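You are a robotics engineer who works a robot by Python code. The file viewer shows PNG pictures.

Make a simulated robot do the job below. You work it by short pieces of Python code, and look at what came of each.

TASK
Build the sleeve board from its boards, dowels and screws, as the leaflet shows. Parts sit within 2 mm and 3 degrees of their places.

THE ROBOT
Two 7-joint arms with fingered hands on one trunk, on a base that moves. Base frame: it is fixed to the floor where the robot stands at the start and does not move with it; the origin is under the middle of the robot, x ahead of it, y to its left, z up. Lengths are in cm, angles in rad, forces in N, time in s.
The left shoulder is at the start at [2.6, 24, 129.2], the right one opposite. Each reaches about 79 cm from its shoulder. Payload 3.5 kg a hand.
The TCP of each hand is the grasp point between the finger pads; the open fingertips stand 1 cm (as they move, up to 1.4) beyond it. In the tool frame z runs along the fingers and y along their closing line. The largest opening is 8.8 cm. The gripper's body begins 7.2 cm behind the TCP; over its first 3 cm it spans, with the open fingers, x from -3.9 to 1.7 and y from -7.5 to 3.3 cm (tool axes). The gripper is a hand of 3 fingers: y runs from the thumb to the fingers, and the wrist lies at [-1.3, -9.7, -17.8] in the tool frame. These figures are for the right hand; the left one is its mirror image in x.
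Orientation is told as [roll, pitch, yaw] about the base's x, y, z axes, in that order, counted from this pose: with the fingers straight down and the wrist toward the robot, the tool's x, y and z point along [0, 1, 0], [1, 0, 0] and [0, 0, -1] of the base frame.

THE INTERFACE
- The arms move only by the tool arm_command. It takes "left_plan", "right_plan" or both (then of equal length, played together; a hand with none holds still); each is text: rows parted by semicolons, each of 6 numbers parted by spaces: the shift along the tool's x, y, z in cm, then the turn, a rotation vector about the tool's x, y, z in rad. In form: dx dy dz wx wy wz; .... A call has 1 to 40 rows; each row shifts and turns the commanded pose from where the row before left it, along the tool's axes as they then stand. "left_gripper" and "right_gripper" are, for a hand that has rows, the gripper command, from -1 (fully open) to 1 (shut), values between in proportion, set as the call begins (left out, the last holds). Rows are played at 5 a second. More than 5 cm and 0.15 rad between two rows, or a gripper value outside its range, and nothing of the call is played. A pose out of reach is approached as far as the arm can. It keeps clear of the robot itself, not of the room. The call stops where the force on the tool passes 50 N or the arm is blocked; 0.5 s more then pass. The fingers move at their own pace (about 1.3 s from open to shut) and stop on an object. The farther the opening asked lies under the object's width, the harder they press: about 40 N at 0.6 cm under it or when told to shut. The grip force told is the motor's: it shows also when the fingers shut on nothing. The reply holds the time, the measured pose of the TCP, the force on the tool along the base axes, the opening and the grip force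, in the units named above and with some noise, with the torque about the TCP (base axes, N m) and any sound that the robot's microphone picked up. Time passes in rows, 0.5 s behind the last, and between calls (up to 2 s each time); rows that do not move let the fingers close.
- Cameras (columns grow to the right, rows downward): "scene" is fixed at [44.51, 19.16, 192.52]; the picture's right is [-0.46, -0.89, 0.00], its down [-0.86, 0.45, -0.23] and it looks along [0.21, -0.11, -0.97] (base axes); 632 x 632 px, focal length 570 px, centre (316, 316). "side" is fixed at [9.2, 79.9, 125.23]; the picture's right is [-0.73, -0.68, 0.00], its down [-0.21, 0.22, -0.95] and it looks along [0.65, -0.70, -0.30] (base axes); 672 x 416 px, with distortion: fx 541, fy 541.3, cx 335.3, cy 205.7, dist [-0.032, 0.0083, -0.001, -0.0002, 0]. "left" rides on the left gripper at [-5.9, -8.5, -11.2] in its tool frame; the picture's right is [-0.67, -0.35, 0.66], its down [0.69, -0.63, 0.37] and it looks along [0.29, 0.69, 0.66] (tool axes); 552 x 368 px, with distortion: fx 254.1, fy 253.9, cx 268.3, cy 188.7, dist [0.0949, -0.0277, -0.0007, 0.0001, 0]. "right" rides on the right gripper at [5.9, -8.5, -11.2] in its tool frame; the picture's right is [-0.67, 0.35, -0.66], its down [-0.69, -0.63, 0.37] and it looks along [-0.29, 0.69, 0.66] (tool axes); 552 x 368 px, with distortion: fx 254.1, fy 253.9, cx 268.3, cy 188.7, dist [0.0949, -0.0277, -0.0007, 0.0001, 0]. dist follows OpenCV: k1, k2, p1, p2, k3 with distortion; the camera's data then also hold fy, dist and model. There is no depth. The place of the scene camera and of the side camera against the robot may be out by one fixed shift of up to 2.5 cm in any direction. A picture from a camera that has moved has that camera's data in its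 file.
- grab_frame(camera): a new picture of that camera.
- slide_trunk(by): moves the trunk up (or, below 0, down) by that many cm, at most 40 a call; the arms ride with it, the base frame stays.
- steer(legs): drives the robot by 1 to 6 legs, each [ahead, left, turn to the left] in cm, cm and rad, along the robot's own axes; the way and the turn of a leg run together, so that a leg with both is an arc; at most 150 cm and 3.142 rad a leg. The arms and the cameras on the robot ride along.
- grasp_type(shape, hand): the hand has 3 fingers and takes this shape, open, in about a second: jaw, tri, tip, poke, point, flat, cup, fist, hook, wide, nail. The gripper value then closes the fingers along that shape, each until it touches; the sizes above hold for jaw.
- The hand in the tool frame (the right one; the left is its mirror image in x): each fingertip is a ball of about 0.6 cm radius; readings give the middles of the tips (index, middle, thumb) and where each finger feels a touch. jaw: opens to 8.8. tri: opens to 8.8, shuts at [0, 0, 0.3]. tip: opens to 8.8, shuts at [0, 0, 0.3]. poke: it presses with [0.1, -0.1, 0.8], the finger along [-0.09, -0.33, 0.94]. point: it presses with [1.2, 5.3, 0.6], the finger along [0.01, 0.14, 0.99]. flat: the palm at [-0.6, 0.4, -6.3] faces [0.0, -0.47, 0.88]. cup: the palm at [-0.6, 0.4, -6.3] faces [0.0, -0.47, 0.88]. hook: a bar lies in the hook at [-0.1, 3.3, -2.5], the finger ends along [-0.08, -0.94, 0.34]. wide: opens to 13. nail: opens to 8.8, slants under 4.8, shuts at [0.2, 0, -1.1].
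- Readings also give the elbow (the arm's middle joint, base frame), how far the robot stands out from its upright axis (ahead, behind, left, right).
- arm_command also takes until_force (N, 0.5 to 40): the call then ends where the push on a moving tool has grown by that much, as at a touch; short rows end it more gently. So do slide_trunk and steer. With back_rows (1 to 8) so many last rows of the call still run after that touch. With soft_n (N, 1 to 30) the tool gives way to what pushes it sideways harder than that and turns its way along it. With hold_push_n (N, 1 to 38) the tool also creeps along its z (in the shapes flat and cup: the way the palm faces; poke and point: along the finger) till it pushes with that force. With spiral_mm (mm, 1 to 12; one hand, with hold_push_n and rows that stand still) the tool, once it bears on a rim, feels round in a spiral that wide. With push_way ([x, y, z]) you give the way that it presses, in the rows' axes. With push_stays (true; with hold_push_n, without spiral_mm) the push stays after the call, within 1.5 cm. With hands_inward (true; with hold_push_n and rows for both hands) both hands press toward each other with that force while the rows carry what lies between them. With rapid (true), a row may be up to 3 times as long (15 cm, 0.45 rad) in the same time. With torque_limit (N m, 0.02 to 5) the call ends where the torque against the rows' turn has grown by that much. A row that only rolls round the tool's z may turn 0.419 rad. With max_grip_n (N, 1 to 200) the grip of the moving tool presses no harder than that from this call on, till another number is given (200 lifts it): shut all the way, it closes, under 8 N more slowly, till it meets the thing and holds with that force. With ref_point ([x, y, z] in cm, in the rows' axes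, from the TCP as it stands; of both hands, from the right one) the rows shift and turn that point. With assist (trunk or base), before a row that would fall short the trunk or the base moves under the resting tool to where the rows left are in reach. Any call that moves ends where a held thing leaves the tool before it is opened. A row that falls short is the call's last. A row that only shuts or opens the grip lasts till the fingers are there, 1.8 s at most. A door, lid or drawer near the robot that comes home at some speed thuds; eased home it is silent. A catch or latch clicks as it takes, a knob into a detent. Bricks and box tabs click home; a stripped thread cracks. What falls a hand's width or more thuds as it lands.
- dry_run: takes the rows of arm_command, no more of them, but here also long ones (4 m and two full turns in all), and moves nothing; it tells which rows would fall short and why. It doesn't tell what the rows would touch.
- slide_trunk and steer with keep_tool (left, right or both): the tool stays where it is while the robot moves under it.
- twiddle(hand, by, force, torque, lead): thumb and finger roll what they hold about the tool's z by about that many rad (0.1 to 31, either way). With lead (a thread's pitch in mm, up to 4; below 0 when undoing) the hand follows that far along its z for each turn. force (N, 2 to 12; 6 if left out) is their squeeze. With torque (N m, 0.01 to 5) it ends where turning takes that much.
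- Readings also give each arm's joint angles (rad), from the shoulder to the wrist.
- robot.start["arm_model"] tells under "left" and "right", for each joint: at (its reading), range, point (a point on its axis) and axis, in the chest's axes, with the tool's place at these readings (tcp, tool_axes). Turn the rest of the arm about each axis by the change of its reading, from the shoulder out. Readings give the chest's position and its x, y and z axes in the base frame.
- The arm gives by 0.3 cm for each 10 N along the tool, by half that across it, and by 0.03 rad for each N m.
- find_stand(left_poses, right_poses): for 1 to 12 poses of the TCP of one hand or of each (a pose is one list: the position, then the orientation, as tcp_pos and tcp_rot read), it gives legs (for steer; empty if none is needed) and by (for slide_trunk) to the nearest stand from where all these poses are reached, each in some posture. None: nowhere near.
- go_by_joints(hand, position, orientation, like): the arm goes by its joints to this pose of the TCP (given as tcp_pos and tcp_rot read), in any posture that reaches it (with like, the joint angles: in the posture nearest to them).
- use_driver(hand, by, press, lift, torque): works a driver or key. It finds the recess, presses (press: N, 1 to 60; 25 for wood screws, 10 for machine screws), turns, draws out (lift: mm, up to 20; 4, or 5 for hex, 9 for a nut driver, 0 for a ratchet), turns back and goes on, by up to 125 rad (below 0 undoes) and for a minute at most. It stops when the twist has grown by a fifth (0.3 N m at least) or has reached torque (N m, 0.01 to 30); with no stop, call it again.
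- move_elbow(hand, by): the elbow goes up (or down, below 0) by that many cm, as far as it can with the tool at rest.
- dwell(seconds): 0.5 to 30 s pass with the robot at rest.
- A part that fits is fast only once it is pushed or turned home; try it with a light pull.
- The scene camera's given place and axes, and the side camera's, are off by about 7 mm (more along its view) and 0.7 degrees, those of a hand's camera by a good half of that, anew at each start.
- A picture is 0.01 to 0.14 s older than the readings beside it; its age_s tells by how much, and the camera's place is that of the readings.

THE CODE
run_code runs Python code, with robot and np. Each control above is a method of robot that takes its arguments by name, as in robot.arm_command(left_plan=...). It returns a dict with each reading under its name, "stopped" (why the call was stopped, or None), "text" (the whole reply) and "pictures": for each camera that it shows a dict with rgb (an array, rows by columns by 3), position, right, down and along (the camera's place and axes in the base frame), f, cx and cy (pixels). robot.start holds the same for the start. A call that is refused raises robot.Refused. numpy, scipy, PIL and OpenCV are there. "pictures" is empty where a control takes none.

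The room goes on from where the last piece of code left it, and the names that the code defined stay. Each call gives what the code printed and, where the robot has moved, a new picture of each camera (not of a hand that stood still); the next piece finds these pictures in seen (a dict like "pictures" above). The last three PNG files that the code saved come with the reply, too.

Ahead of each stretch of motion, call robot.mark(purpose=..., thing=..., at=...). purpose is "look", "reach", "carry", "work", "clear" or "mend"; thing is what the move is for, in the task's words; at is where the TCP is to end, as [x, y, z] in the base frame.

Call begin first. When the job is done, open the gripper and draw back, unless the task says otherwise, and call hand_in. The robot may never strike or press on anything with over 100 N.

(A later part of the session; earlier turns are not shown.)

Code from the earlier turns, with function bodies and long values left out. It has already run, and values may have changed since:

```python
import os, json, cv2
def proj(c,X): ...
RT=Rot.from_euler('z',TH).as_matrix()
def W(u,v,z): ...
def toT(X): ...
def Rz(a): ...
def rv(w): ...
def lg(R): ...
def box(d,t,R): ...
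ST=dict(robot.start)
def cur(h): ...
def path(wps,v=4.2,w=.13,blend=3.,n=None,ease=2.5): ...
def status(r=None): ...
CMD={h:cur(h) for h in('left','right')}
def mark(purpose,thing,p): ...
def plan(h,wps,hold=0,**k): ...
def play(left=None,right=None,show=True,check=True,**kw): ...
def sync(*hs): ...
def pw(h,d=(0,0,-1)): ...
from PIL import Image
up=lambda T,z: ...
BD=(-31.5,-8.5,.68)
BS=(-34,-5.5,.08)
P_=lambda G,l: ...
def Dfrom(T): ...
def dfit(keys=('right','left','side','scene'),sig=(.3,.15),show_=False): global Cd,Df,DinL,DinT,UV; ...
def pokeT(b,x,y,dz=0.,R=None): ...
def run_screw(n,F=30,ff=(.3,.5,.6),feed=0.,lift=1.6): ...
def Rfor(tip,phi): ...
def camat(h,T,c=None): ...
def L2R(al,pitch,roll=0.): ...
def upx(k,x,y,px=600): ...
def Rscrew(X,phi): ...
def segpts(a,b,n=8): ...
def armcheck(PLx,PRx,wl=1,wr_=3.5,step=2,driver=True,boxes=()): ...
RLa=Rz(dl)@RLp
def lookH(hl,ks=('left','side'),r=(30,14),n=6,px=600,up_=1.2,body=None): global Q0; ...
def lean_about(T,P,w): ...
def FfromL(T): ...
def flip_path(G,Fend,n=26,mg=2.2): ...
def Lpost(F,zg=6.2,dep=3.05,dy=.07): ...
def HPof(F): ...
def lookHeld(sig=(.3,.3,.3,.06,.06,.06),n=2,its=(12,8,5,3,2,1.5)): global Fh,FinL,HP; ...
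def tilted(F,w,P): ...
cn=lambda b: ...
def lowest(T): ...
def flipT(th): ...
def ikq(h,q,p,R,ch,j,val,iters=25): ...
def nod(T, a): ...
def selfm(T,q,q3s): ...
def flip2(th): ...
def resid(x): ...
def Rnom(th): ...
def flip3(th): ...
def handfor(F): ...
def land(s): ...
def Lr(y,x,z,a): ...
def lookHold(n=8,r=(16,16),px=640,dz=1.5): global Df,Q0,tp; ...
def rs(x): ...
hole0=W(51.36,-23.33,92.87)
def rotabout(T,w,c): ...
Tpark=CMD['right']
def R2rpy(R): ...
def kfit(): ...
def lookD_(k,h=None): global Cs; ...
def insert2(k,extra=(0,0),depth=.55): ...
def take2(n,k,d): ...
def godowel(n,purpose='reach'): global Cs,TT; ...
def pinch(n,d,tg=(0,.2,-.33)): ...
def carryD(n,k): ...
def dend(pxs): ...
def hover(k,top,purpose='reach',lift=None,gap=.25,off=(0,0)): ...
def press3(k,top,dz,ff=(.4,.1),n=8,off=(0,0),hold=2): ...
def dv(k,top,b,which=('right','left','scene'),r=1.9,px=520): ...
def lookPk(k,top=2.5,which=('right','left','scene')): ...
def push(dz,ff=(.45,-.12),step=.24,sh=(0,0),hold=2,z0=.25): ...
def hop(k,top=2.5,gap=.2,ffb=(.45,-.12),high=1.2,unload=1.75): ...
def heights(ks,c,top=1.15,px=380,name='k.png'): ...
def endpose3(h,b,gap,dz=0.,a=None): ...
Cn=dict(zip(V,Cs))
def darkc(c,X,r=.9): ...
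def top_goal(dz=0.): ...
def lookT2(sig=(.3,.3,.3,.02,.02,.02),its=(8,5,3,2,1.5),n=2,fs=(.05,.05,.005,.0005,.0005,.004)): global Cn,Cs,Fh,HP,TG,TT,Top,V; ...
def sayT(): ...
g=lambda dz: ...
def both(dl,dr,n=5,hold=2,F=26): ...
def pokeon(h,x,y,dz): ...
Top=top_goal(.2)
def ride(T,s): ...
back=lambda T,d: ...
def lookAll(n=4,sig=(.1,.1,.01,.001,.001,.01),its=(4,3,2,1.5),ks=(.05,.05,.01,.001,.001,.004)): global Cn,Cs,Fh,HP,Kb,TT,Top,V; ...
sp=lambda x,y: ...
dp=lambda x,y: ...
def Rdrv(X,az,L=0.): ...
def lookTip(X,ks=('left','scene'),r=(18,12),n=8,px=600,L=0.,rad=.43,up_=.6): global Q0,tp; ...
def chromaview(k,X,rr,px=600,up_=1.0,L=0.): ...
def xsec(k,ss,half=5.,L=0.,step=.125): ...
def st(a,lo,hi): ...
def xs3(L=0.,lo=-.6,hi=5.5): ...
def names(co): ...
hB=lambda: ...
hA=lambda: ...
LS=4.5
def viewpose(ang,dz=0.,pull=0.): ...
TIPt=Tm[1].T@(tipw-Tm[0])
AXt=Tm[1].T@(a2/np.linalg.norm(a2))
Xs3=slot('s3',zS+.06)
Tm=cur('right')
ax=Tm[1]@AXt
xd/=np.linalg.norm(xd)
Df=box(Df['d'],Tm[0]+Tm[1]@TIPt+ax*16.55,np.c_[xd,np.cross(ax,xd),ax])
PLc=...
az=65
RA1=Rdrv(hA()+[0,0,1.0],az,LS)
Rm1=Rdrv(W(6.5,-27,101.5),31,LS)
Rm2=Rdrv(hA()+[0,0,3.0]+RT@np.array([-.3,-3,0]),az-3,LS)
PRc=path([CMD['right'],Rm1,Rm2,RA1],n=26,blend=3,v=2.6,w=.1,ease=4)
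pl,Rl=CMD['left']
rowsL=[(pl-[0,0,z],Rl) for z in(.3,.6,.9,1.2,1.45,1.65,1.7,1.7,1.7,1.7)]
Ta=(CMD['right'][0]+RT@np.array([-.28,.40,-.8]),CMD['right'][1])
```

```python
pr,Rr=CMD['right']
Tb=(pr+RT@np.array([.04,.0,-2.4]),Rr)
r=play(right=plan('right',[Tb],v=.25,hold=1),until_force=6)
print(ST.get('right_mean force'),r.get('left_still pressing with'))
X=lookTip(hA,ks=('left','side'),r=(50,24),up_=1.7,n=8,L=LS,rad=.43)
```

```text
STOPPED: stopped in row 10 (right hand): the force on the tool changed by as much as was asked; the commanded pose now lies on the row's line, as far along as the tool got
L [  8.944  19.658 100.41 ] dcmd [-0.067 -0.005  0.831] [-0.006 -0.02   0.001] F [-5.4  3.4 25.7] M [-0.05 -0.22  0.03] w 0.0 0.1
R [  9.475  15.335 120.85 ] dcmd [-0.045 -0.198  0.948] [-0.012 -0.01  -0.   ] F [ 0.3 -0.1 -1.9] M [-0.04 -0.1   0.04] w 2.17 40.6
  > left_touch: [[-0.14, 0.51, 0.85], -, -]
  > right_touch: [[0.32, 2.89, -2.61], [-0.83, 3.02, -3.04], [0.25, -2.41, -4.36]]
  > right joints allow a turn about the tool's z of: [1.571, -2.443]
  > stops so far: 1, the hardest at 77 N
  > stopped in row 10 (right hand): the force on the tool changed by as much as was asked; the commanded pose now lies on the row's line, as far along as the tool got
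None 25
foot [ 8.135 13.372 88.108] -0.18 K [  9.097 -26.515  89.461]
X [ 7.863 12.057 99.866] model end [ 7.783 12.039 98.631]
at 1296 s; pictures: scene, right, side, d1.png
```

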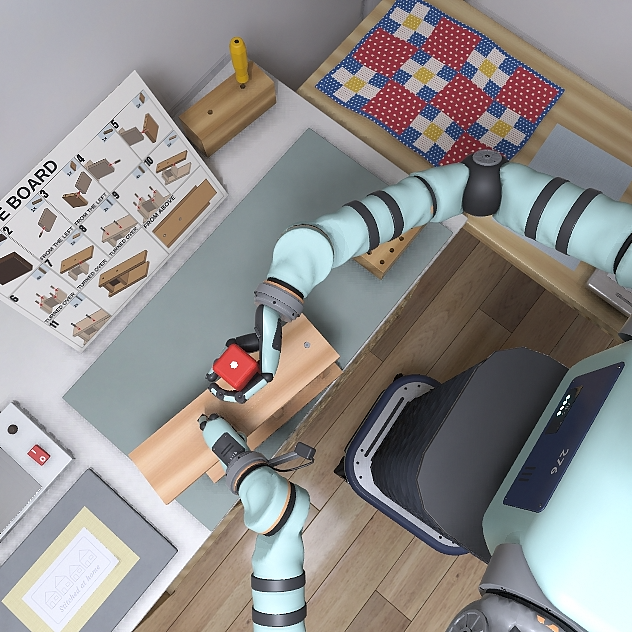

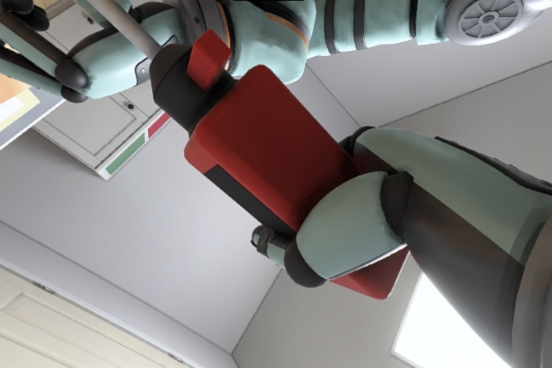

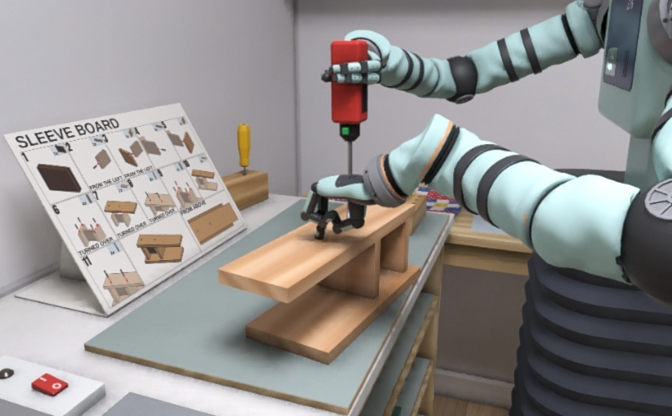

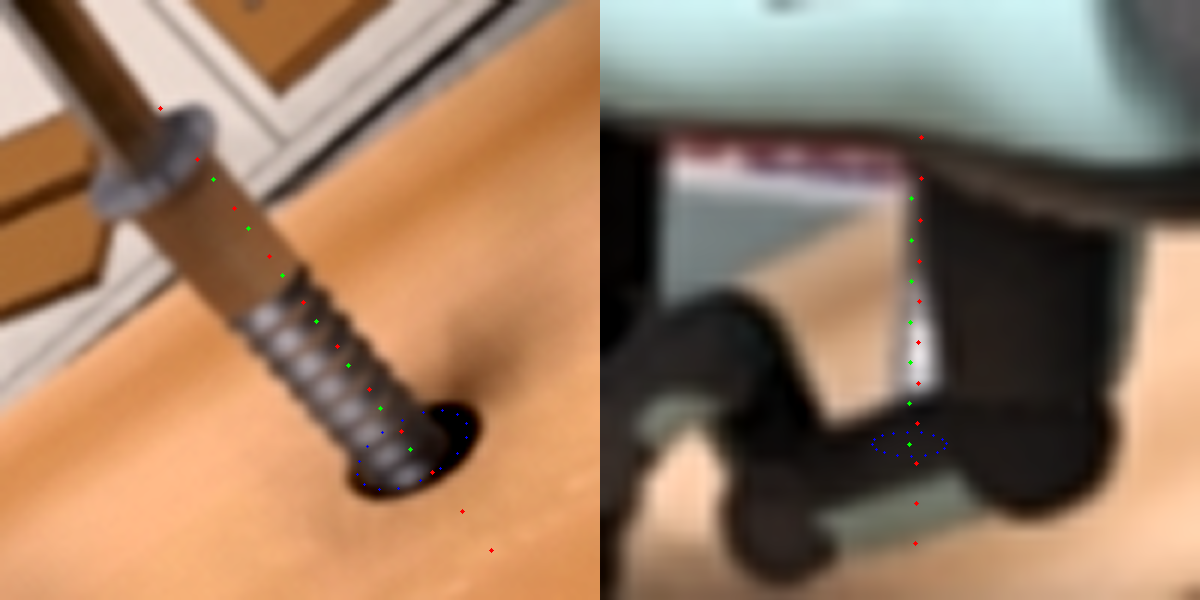

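```python
sync('right'); CMD['right']=(CMD['right'][0],Rr)
def axview(X,ks=('left','side'),hs=(8,24),px=760):
    ims=[]
    for k,hh in zip(ks,hs):
        c=Cn[k]; P=proj(c,np.array([X+[0,0,s] for s in np.arange(0,hh+.1,1.)])); lo=P.min(0); hi=P.max(0); mid=(lo+hi)/2; rr=int(max(hi-lo)/2+14); q=(int(mid[0]-rr),int(mid[1]-rr)); sc=px/(2*rr); Q0[k]=(np.array(q,float),sc)
        im=np.pad(c['rgb'],((199,199),(199,199),(0,0)))[q[1]+199:q[1]+199+2*rr,q[0]+199:q[0]+199+2*rr]
        o=cv2.resize(im.astype(np.uint8),(px,px),interpolation=cv2.INTER_CUBIC)
        for p in P: cv2.circle(o,(int((p[0]-q[0])*sc),int((p[1]-q[1])*sc)),2,(0,255,0),-1)
        ims.append(o)
    Image.fromarray(np.concatenate(ims,1)).save('d1.png')
axview(hA())
Df=Dfrom(cur('right')); dfit(('right','side','scene'),sig=(.3,.05),show_=True); print(toT(P_(Df,(0,0,-16.55))),toT(hA()))
```

```text
right tips on driver [[3.77, -0.54, 0.77], [3.64, -0.96, 1.86], [2.86, -2.18, 0.77]] in tool [[0.19, 1.29, -0.04], [-0.91, 0.89, -0.04], [0.13, -0.58, -0.19]]
   driver [  7.748  12.155 119.924] yaw 1.561 axis [ 0.008 -0.004  1.   ]
[  7.614  12.215 103.375] [ 7.863 12.057 99.866]
at 1296 s; pictures: d1.png, e1.png
```

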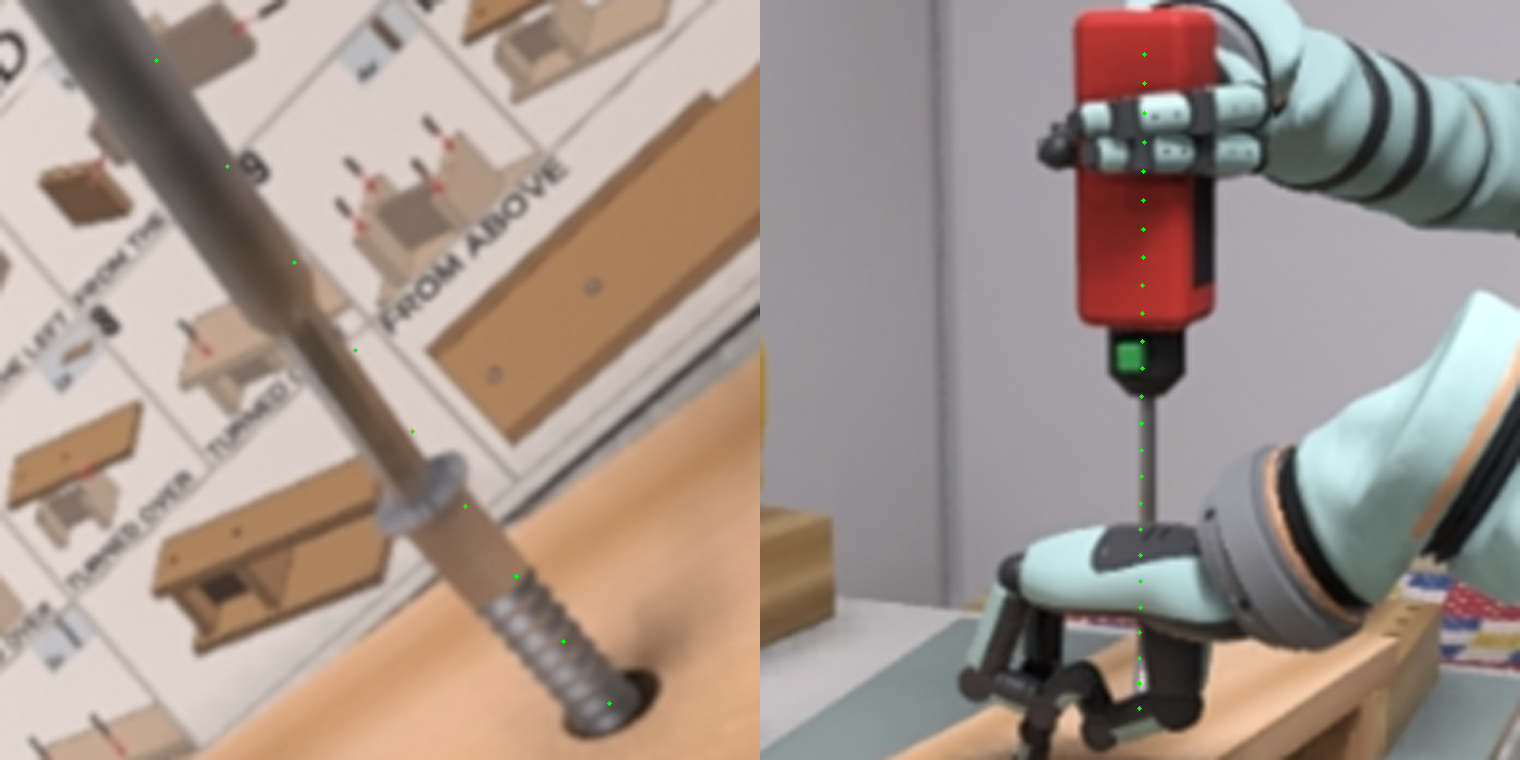

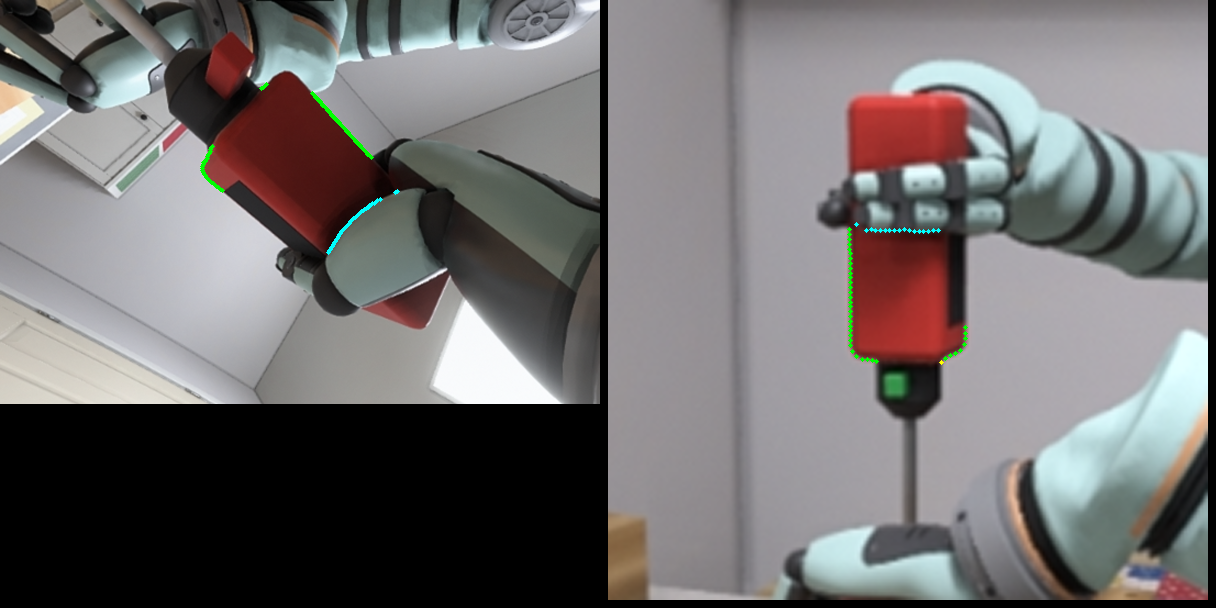

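```python
pr,Rr=CMD['right']
Ta=(pr+RT@np.array([.28,-.24,.0]),Rr)
mark('mend','screw',Ta[0])
r=play(right=plan('right',[Ta],v=.2,hold=1))
print(ST.get('right_mean force'),r.get('left_still pressing with'))
lookAll(8); axview(hA())
```

```text
L [  8.97   19.668 100.19 ] dcmd [-0.041  0.006  0.611] [-0.006 -0.02   0.001] F [-3.8  3.5 26.1] M [-0.05 -0.17  0.01] w 0.0 0.1
R [  9.95   15.199 120.8  ] dcmd [ 0.194  0.103 -0.05 ] [-0.002 -0.004  0.002] F [ 0.8  0.1 -3.6] M [ 0.1  -0.02  0.  ] w 2.17 40.7
  > left_touch: [[-0.06, 0.44, 0.79], -, -]
  > right_touch: [[0.27, 2.8, -2.66], [-0.64, 3.08, -3.01], [0.19, -2.41, -4.35]]
  > right joints allow a turn about the tool's z of: [1.745, -2.443]
  > stops so far: 1, the hardest at 77 N
None 25
foot [ 8.142 13.353 88.106] -0.181 K [  9.096 -26.529  89.461]
at 1298 s; pictures: scene, right, side, d1.png
```

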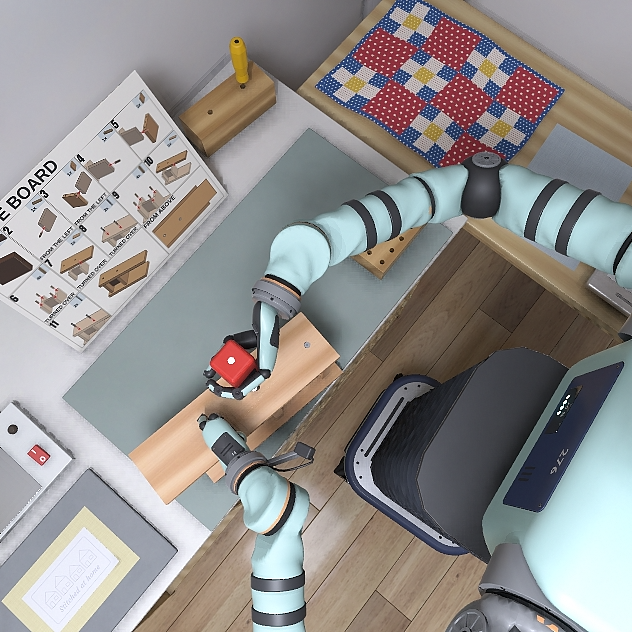

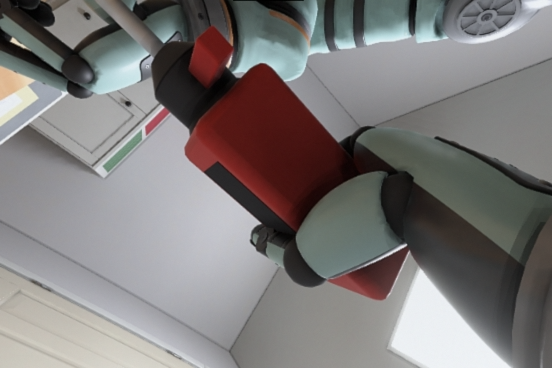

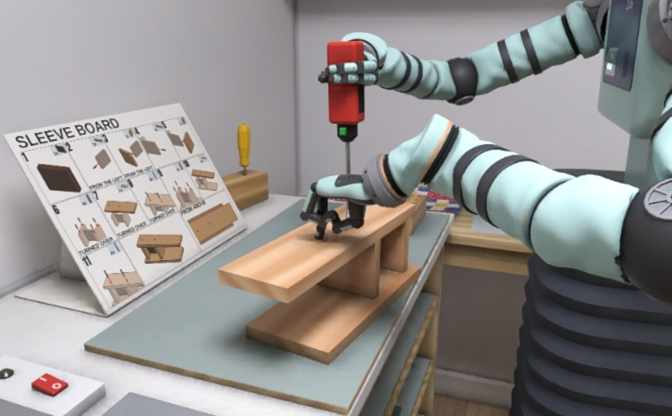

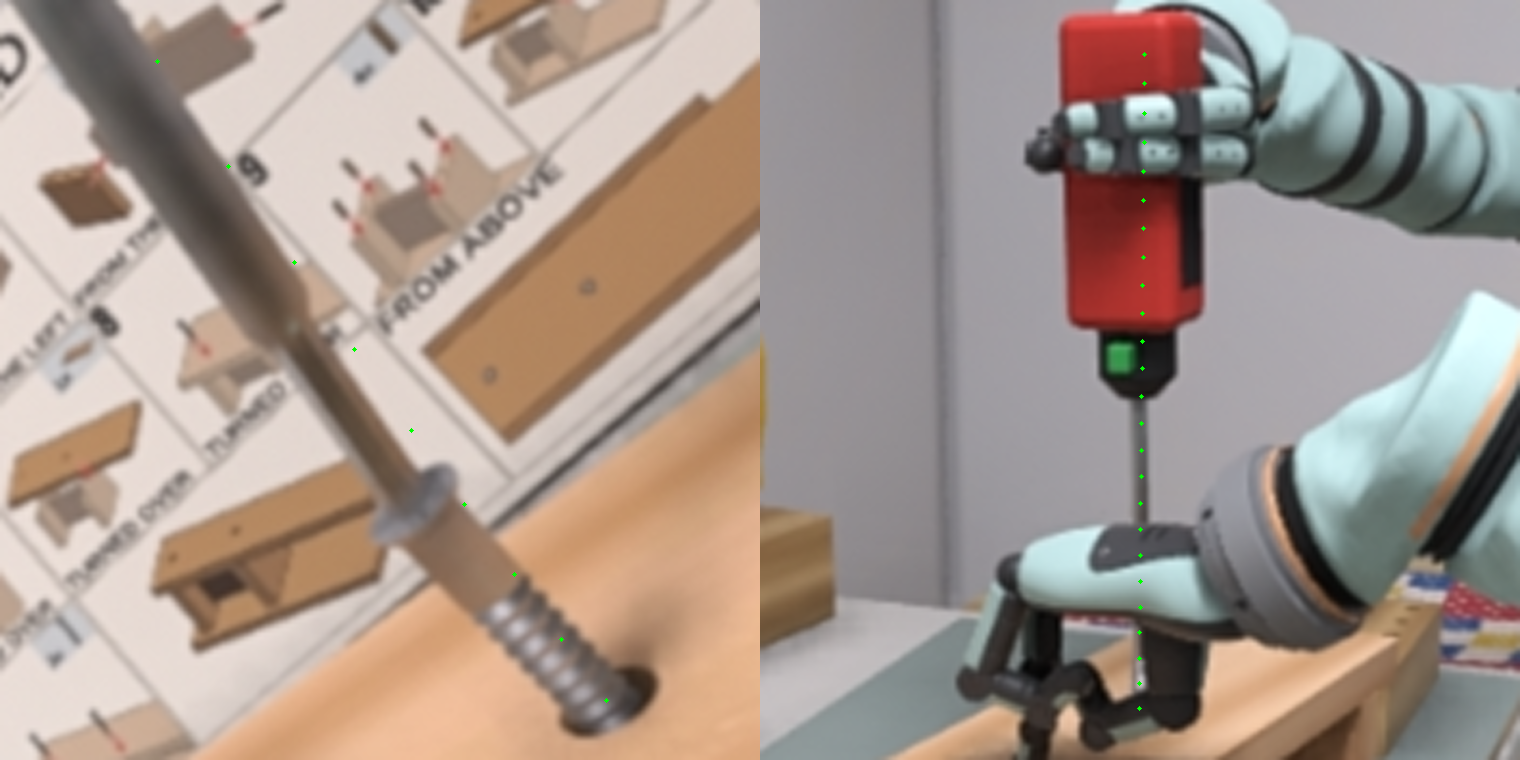

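```python
Tm=cur('right'); tipw=hA()+RT@np.array([-.1,.42,3.15]); a2=RT@np.array([.022,-.004,1.])
TIPt=Tm[1].T@(tipw-Tm[0]); AXt=Tm[1].T@(a2/np.linalg.norm(a2))
Tn=Rdrv(hA()+[0,0,3.15],65)
dR=Tn[1]@Tm[1].T; Ta=(CMD['right'][0]+Tn[0]-Tm[0],dR@CMD['right'][1])
print((Tn[0]-Tm[0])@RT,lg(dR)@RT)
r=play(right=plan('right',[Ta],v=.2,w=.008,hold=1))
lookAll(8); axview(hA())
```

```text
[-0.291 -0.349  0.033] [-0.004 -0.022 -0.   ]
L [  8.909  19.651 100.18 ] dcmd [-0.103 -0.011  0.601] [-0.008 -0.018 -0.   ] F [-4.7  3.3 25.7] M [ 0.01 -0.16  0.02] w 0.0 0.0
R [  9.612  14.864 120.7  ] dcmd [ 0.147  0.118 -0.183] [-0.005 -0.003 -0.001] F [-0.6 -0.7 -4. ] M [ 0.11 -0.06  0.01] w 2.19 40.1
  > left_touch: [[-0.12, 0.59, 0.92], -, -]
  > right_touch: [[0.21, 2.71, -2.62], [-0.78, 2.97, -3.02], [0.09, -0.84, -1.21]]
  > right joints allow a turn about the tool's z of: [1.745, -2.269]
  > stops so far: 1, the hardest at 77 N
foot [ 8.142 13.339 88.105] -0.181 K [  9.094 -26.536  89.461]
at 1300 s; pictures: scene, right, side, d1.png
```

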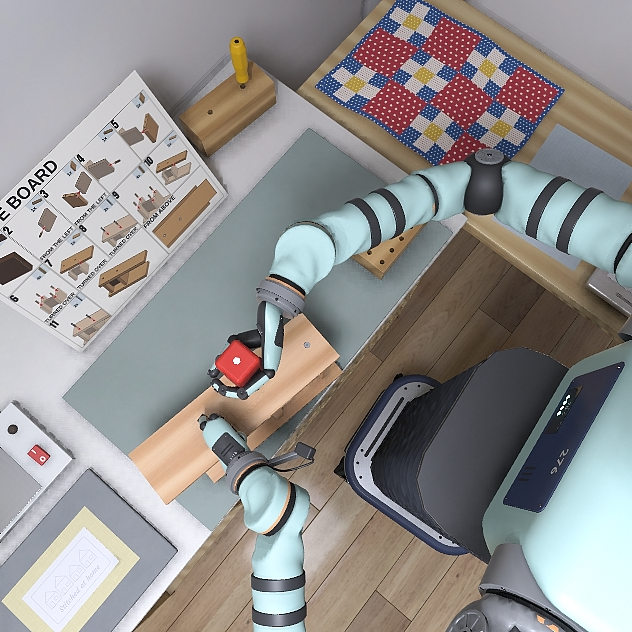

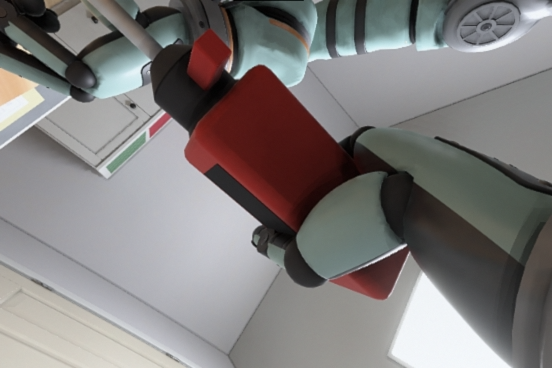

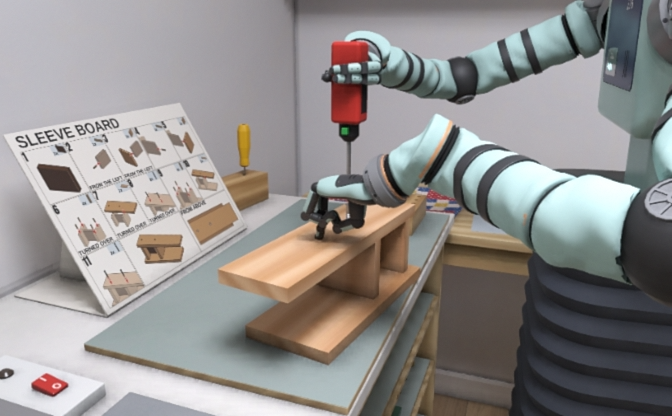

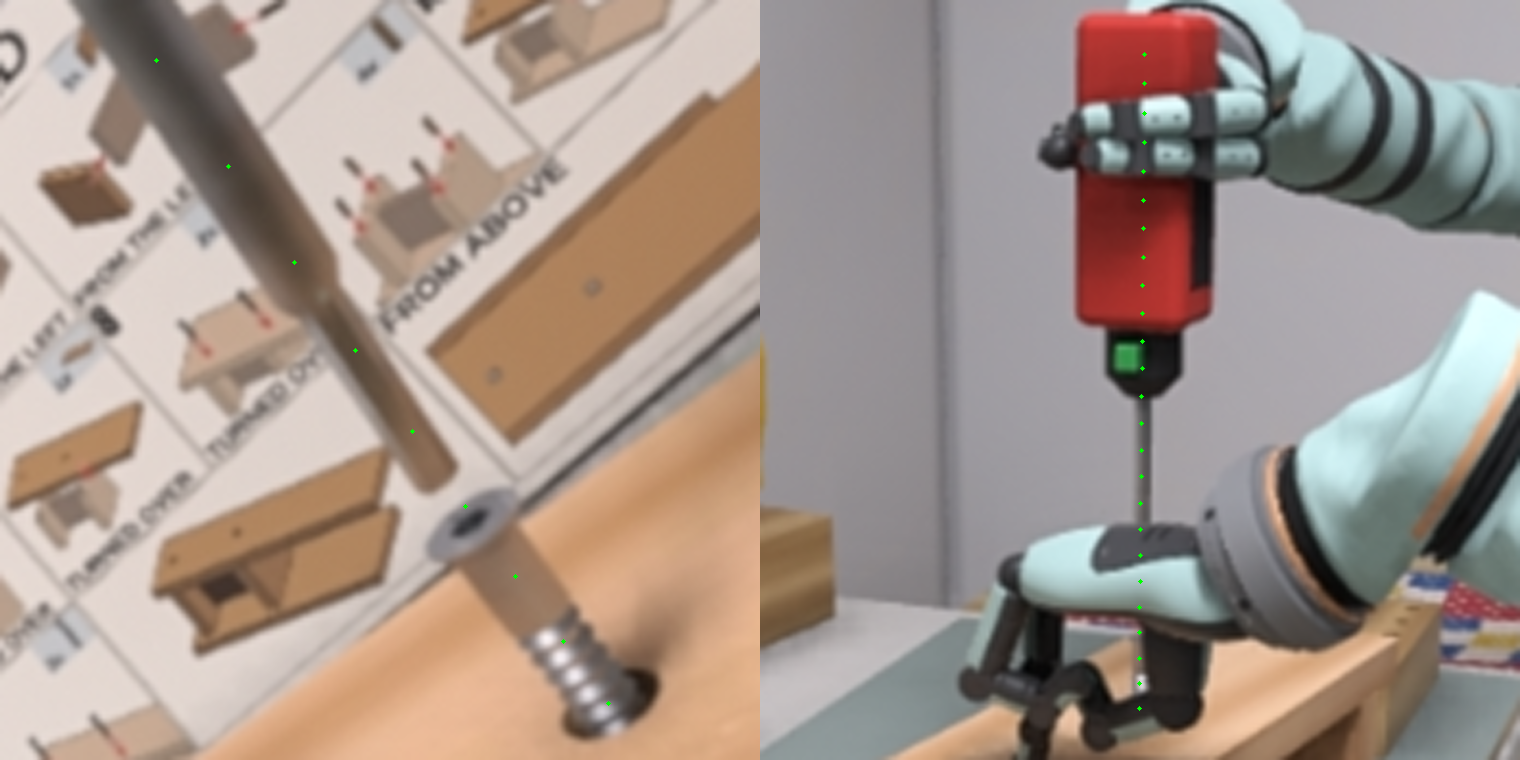

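```python
pr,Rr=CMD['right']
Tb=(pr+RT@np.array([.05,.02,-1.05]),Rr)
mark('work','screw',Tb[0]-[0,0,2.8])
r=play(right=plan('right',[Tb],v=.2,hold=2))
print(ST.get('right_mean force'),r.get('left_still pressing with'))
lookAll(3); axview(hA())
```

```text
L [  8.94   19.648 100.18 ] dcmd [-0.071 -0.014  0.601] [-0.006 -0.018  0.001] F [-3.6  3.2 25.5] M [-0.05 -0.2   0.  ] w 0.0 0.0
R [  9.758  14.824 119.82 ] dcmd [ 0.243  0.058 -0.013] [-0.007 -0.002 -0.002] F [ 0.6 -0.2  1. ] M [-0.   -0.01  0.  ] w 2.26 39.9
  > left_touch: [[-0.1, 0.58, 0.75], -, -]
  > right_touch: [[0.32, 2.81, -2.57], [-0.63, 3.21, -2.99], [0.02, -0.98, -1.24]]
  > right joints allow a turn about the tool's z of: [1.745, -2.269]
  > stops so far: 1, the hardest at 77 N
[-0.25, -0.15, 0.75] 25
foot [ 8.143 13.328 88.104] -0.181 K [  9.097 -26.541  89.462]
at 1302 s; pictures: scene, right, side, d1.png
```

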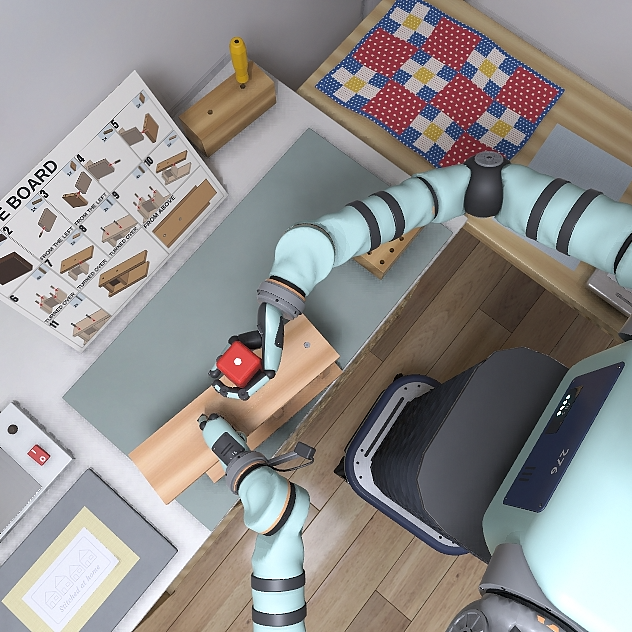

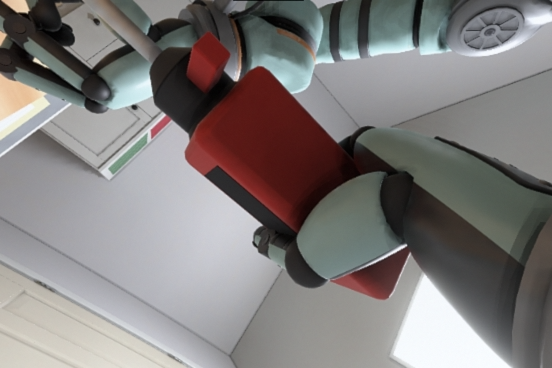

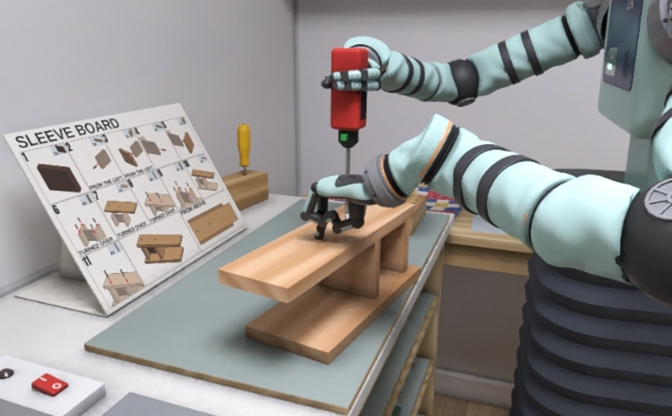

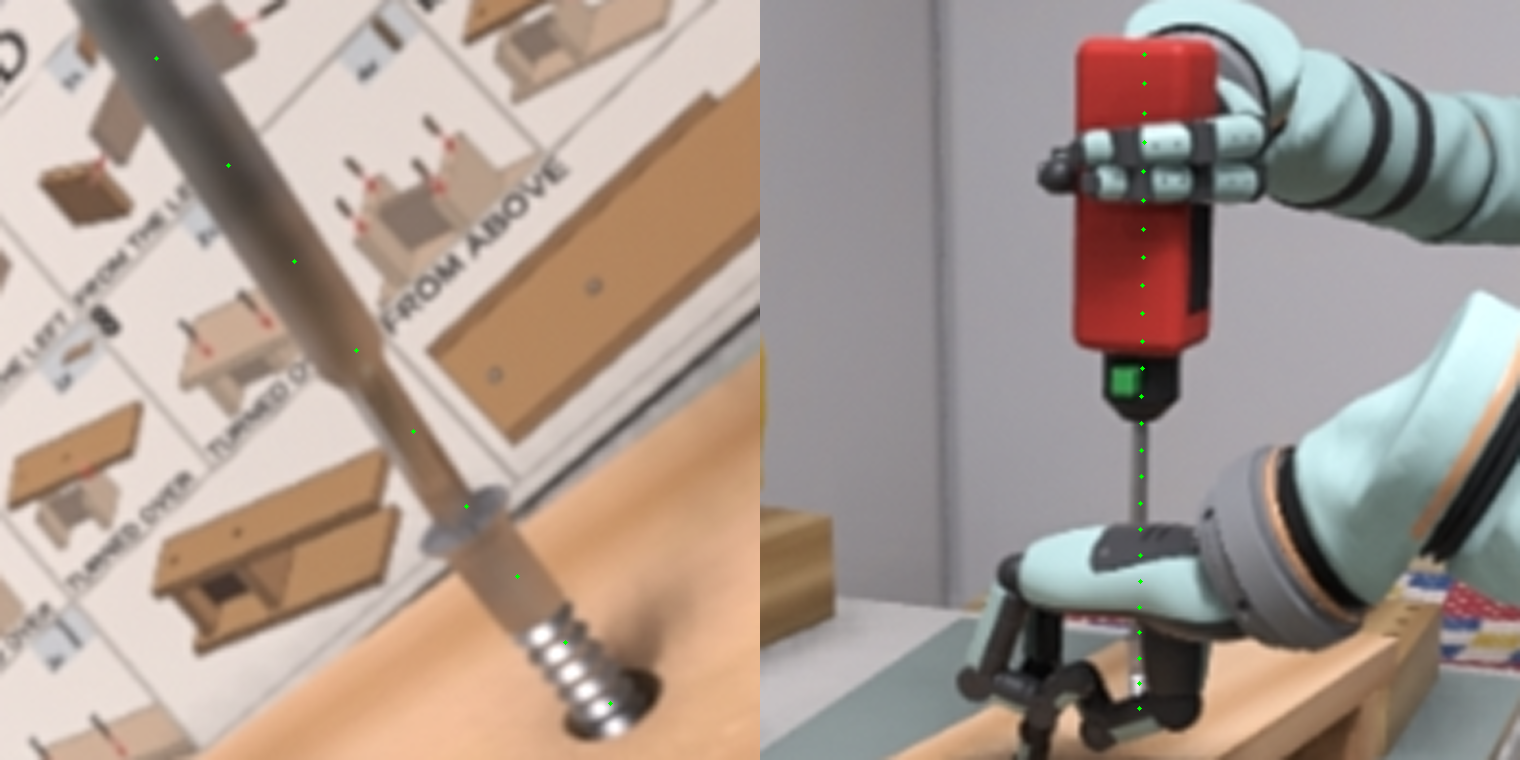

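```python
r,a_,z0,z1=run_screw(32,F=29)
status(r); print(z0,z1,z0-z1,a_.get('right_mean force'),r.get('heard'))
lookAll(3); axview(hA())
```

```text
L [  8.737  19.681 100.22 ] dcmd [-0.275  0.018  0.641] [-0.006 -0.022  0.002] F [ 1.5  3.  25.4] M [-0.04 -0.27  0.03] w 0.0 0.1
R [  9.256  14.82  116.73 ] dcmd [0. 0. 0.] [-0.015  0.019  0.046] F [-2.   0.1 24.3] M [-0.63  0.7   1.48] w 2.26 40.7
  > left_touch: [[-0.22, 0.61, 0.73], -, -]
  > right_touch: [[0.59, 2.86, -3.1], [-0.83, 2.99, -3.31], [-0.01, -2.37, -4.32]]
  > right joints allow a turn about the tool's z of: [1.571, -2.094]
  > heard: click
  > stops so far: 1, the hardest at 77 N
119.82 116.73 3.089999999999989 [-2.29, 0.41, 19.12] click
foot [ 8.143 13.313 88.103] -0.182 K [  9.097 -26.542  89.461]
at 1309 s; pictures: scene, right, side, d1.png
```

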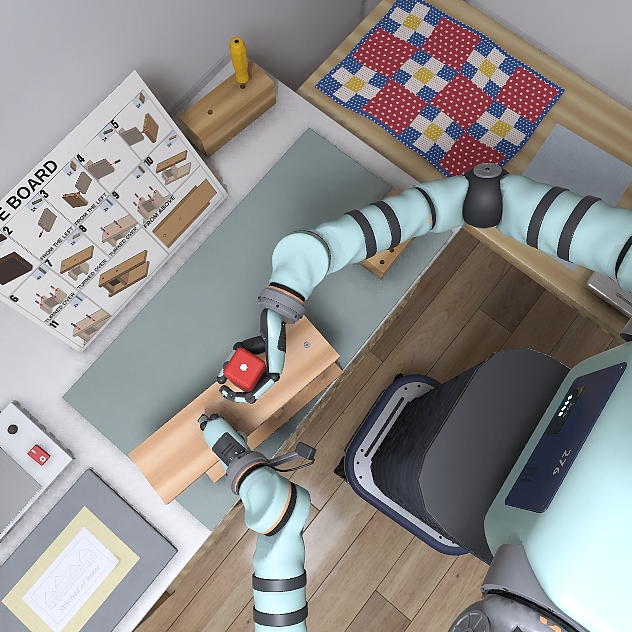

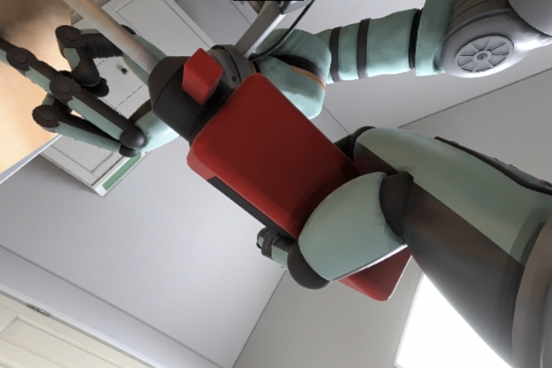

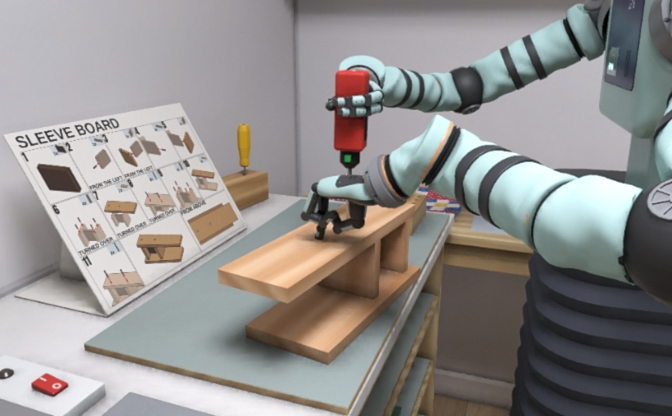

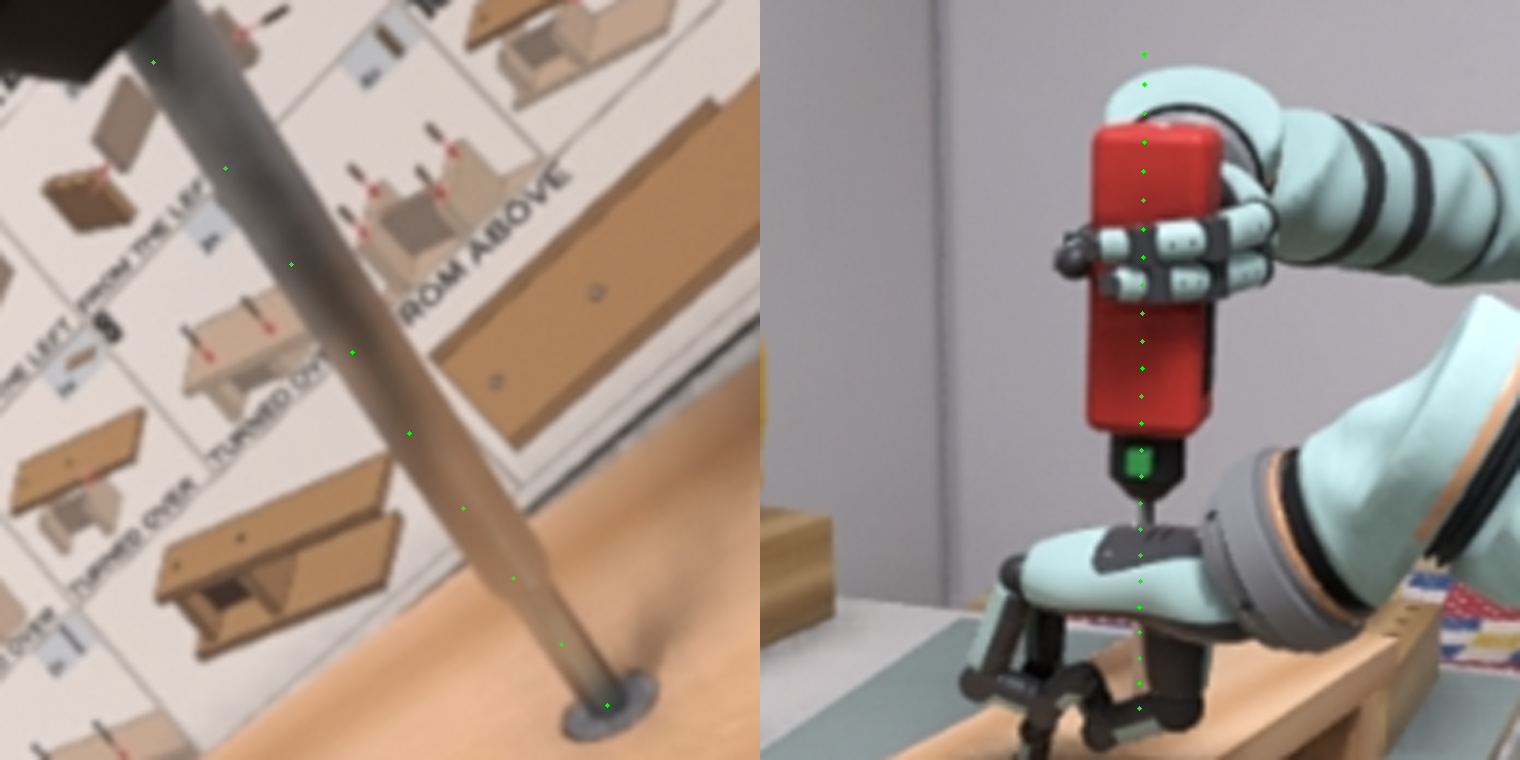

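```python
Ta=up(CMD['right'],4.2)
mark('clear','screw',Ta[0]-[0,0,.9])
r=play(right=plan('right',[Ta],v=.8,hold=1))
Rk=CMD['right'][1]; sync('right'); CMD['right']=(CMD['right'][0],Rk)
lookAll(8); axview(hA())
Df=Dfrom(cur('right')); dfit(('right','side','scene'),sig=(.3,.08),show_=True); print(toT(P_(Df,(0,0,-16.55))),toT(hA()))
print(BD,BS,toT(Tpark[0]),toT(hole0))
```

```text
L [  9.083  19.653 100.29 ] dcmd [ 0.072 -0.01   0.711] [-0.006 -0.017  0.001] F [-2.9  3.1 24.6] M [-0.02 -0.15 -0.01] w 0.0 0.1
R [  9.705  14.879 120.01 ] dcmd [ 0.449  0.059 -0.92 ] [-0.005 -0.004 -0.001] F [-0.6  0.4 -3.1] M [ 0.1  -0.04  0.  ] w 2.2 39.6
  > left_touch: [[-0.2, 0.46, 0.76], -, -]
  > right_touch: [[0.76, 2.91, -2.98], [-0.9, 3.03, -3.03], [0.21, -2.41, -4.29]]
  > right joints allow a turn about the tool's z of: [1.745, -2.269]
  > stops so far: 1, the hardest at 77 N
foot [ 8.025 13.345 88.102] -0.195 K [  9.117 -26.55   89.462]
   right tips on driver [[3.92, -0.56, 0.51], [3.59, -1.09, 1.84], [2.66, -2.35, 0.8]] in tool [[0.54, 1.53, 0.03], [-0.82, 0.99, -0.09], [0.14, -0.62, -0.23]]
   driver [  8.046  11.651 118.995] yaw 1.635 axis [-0.03  -0.003  1.   ]
[  8.546  11.7   102.453] [ 7.729 12.052 99.862]
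(-31.5, -8.5, 0.68) (-34, -5.5, 0.08) [ 54.437 -24.926 104.21 ] [ 51.36 -23.33  92.87]
at 1311 s; pictures: scene, right, side, d1.png, e1.png
```

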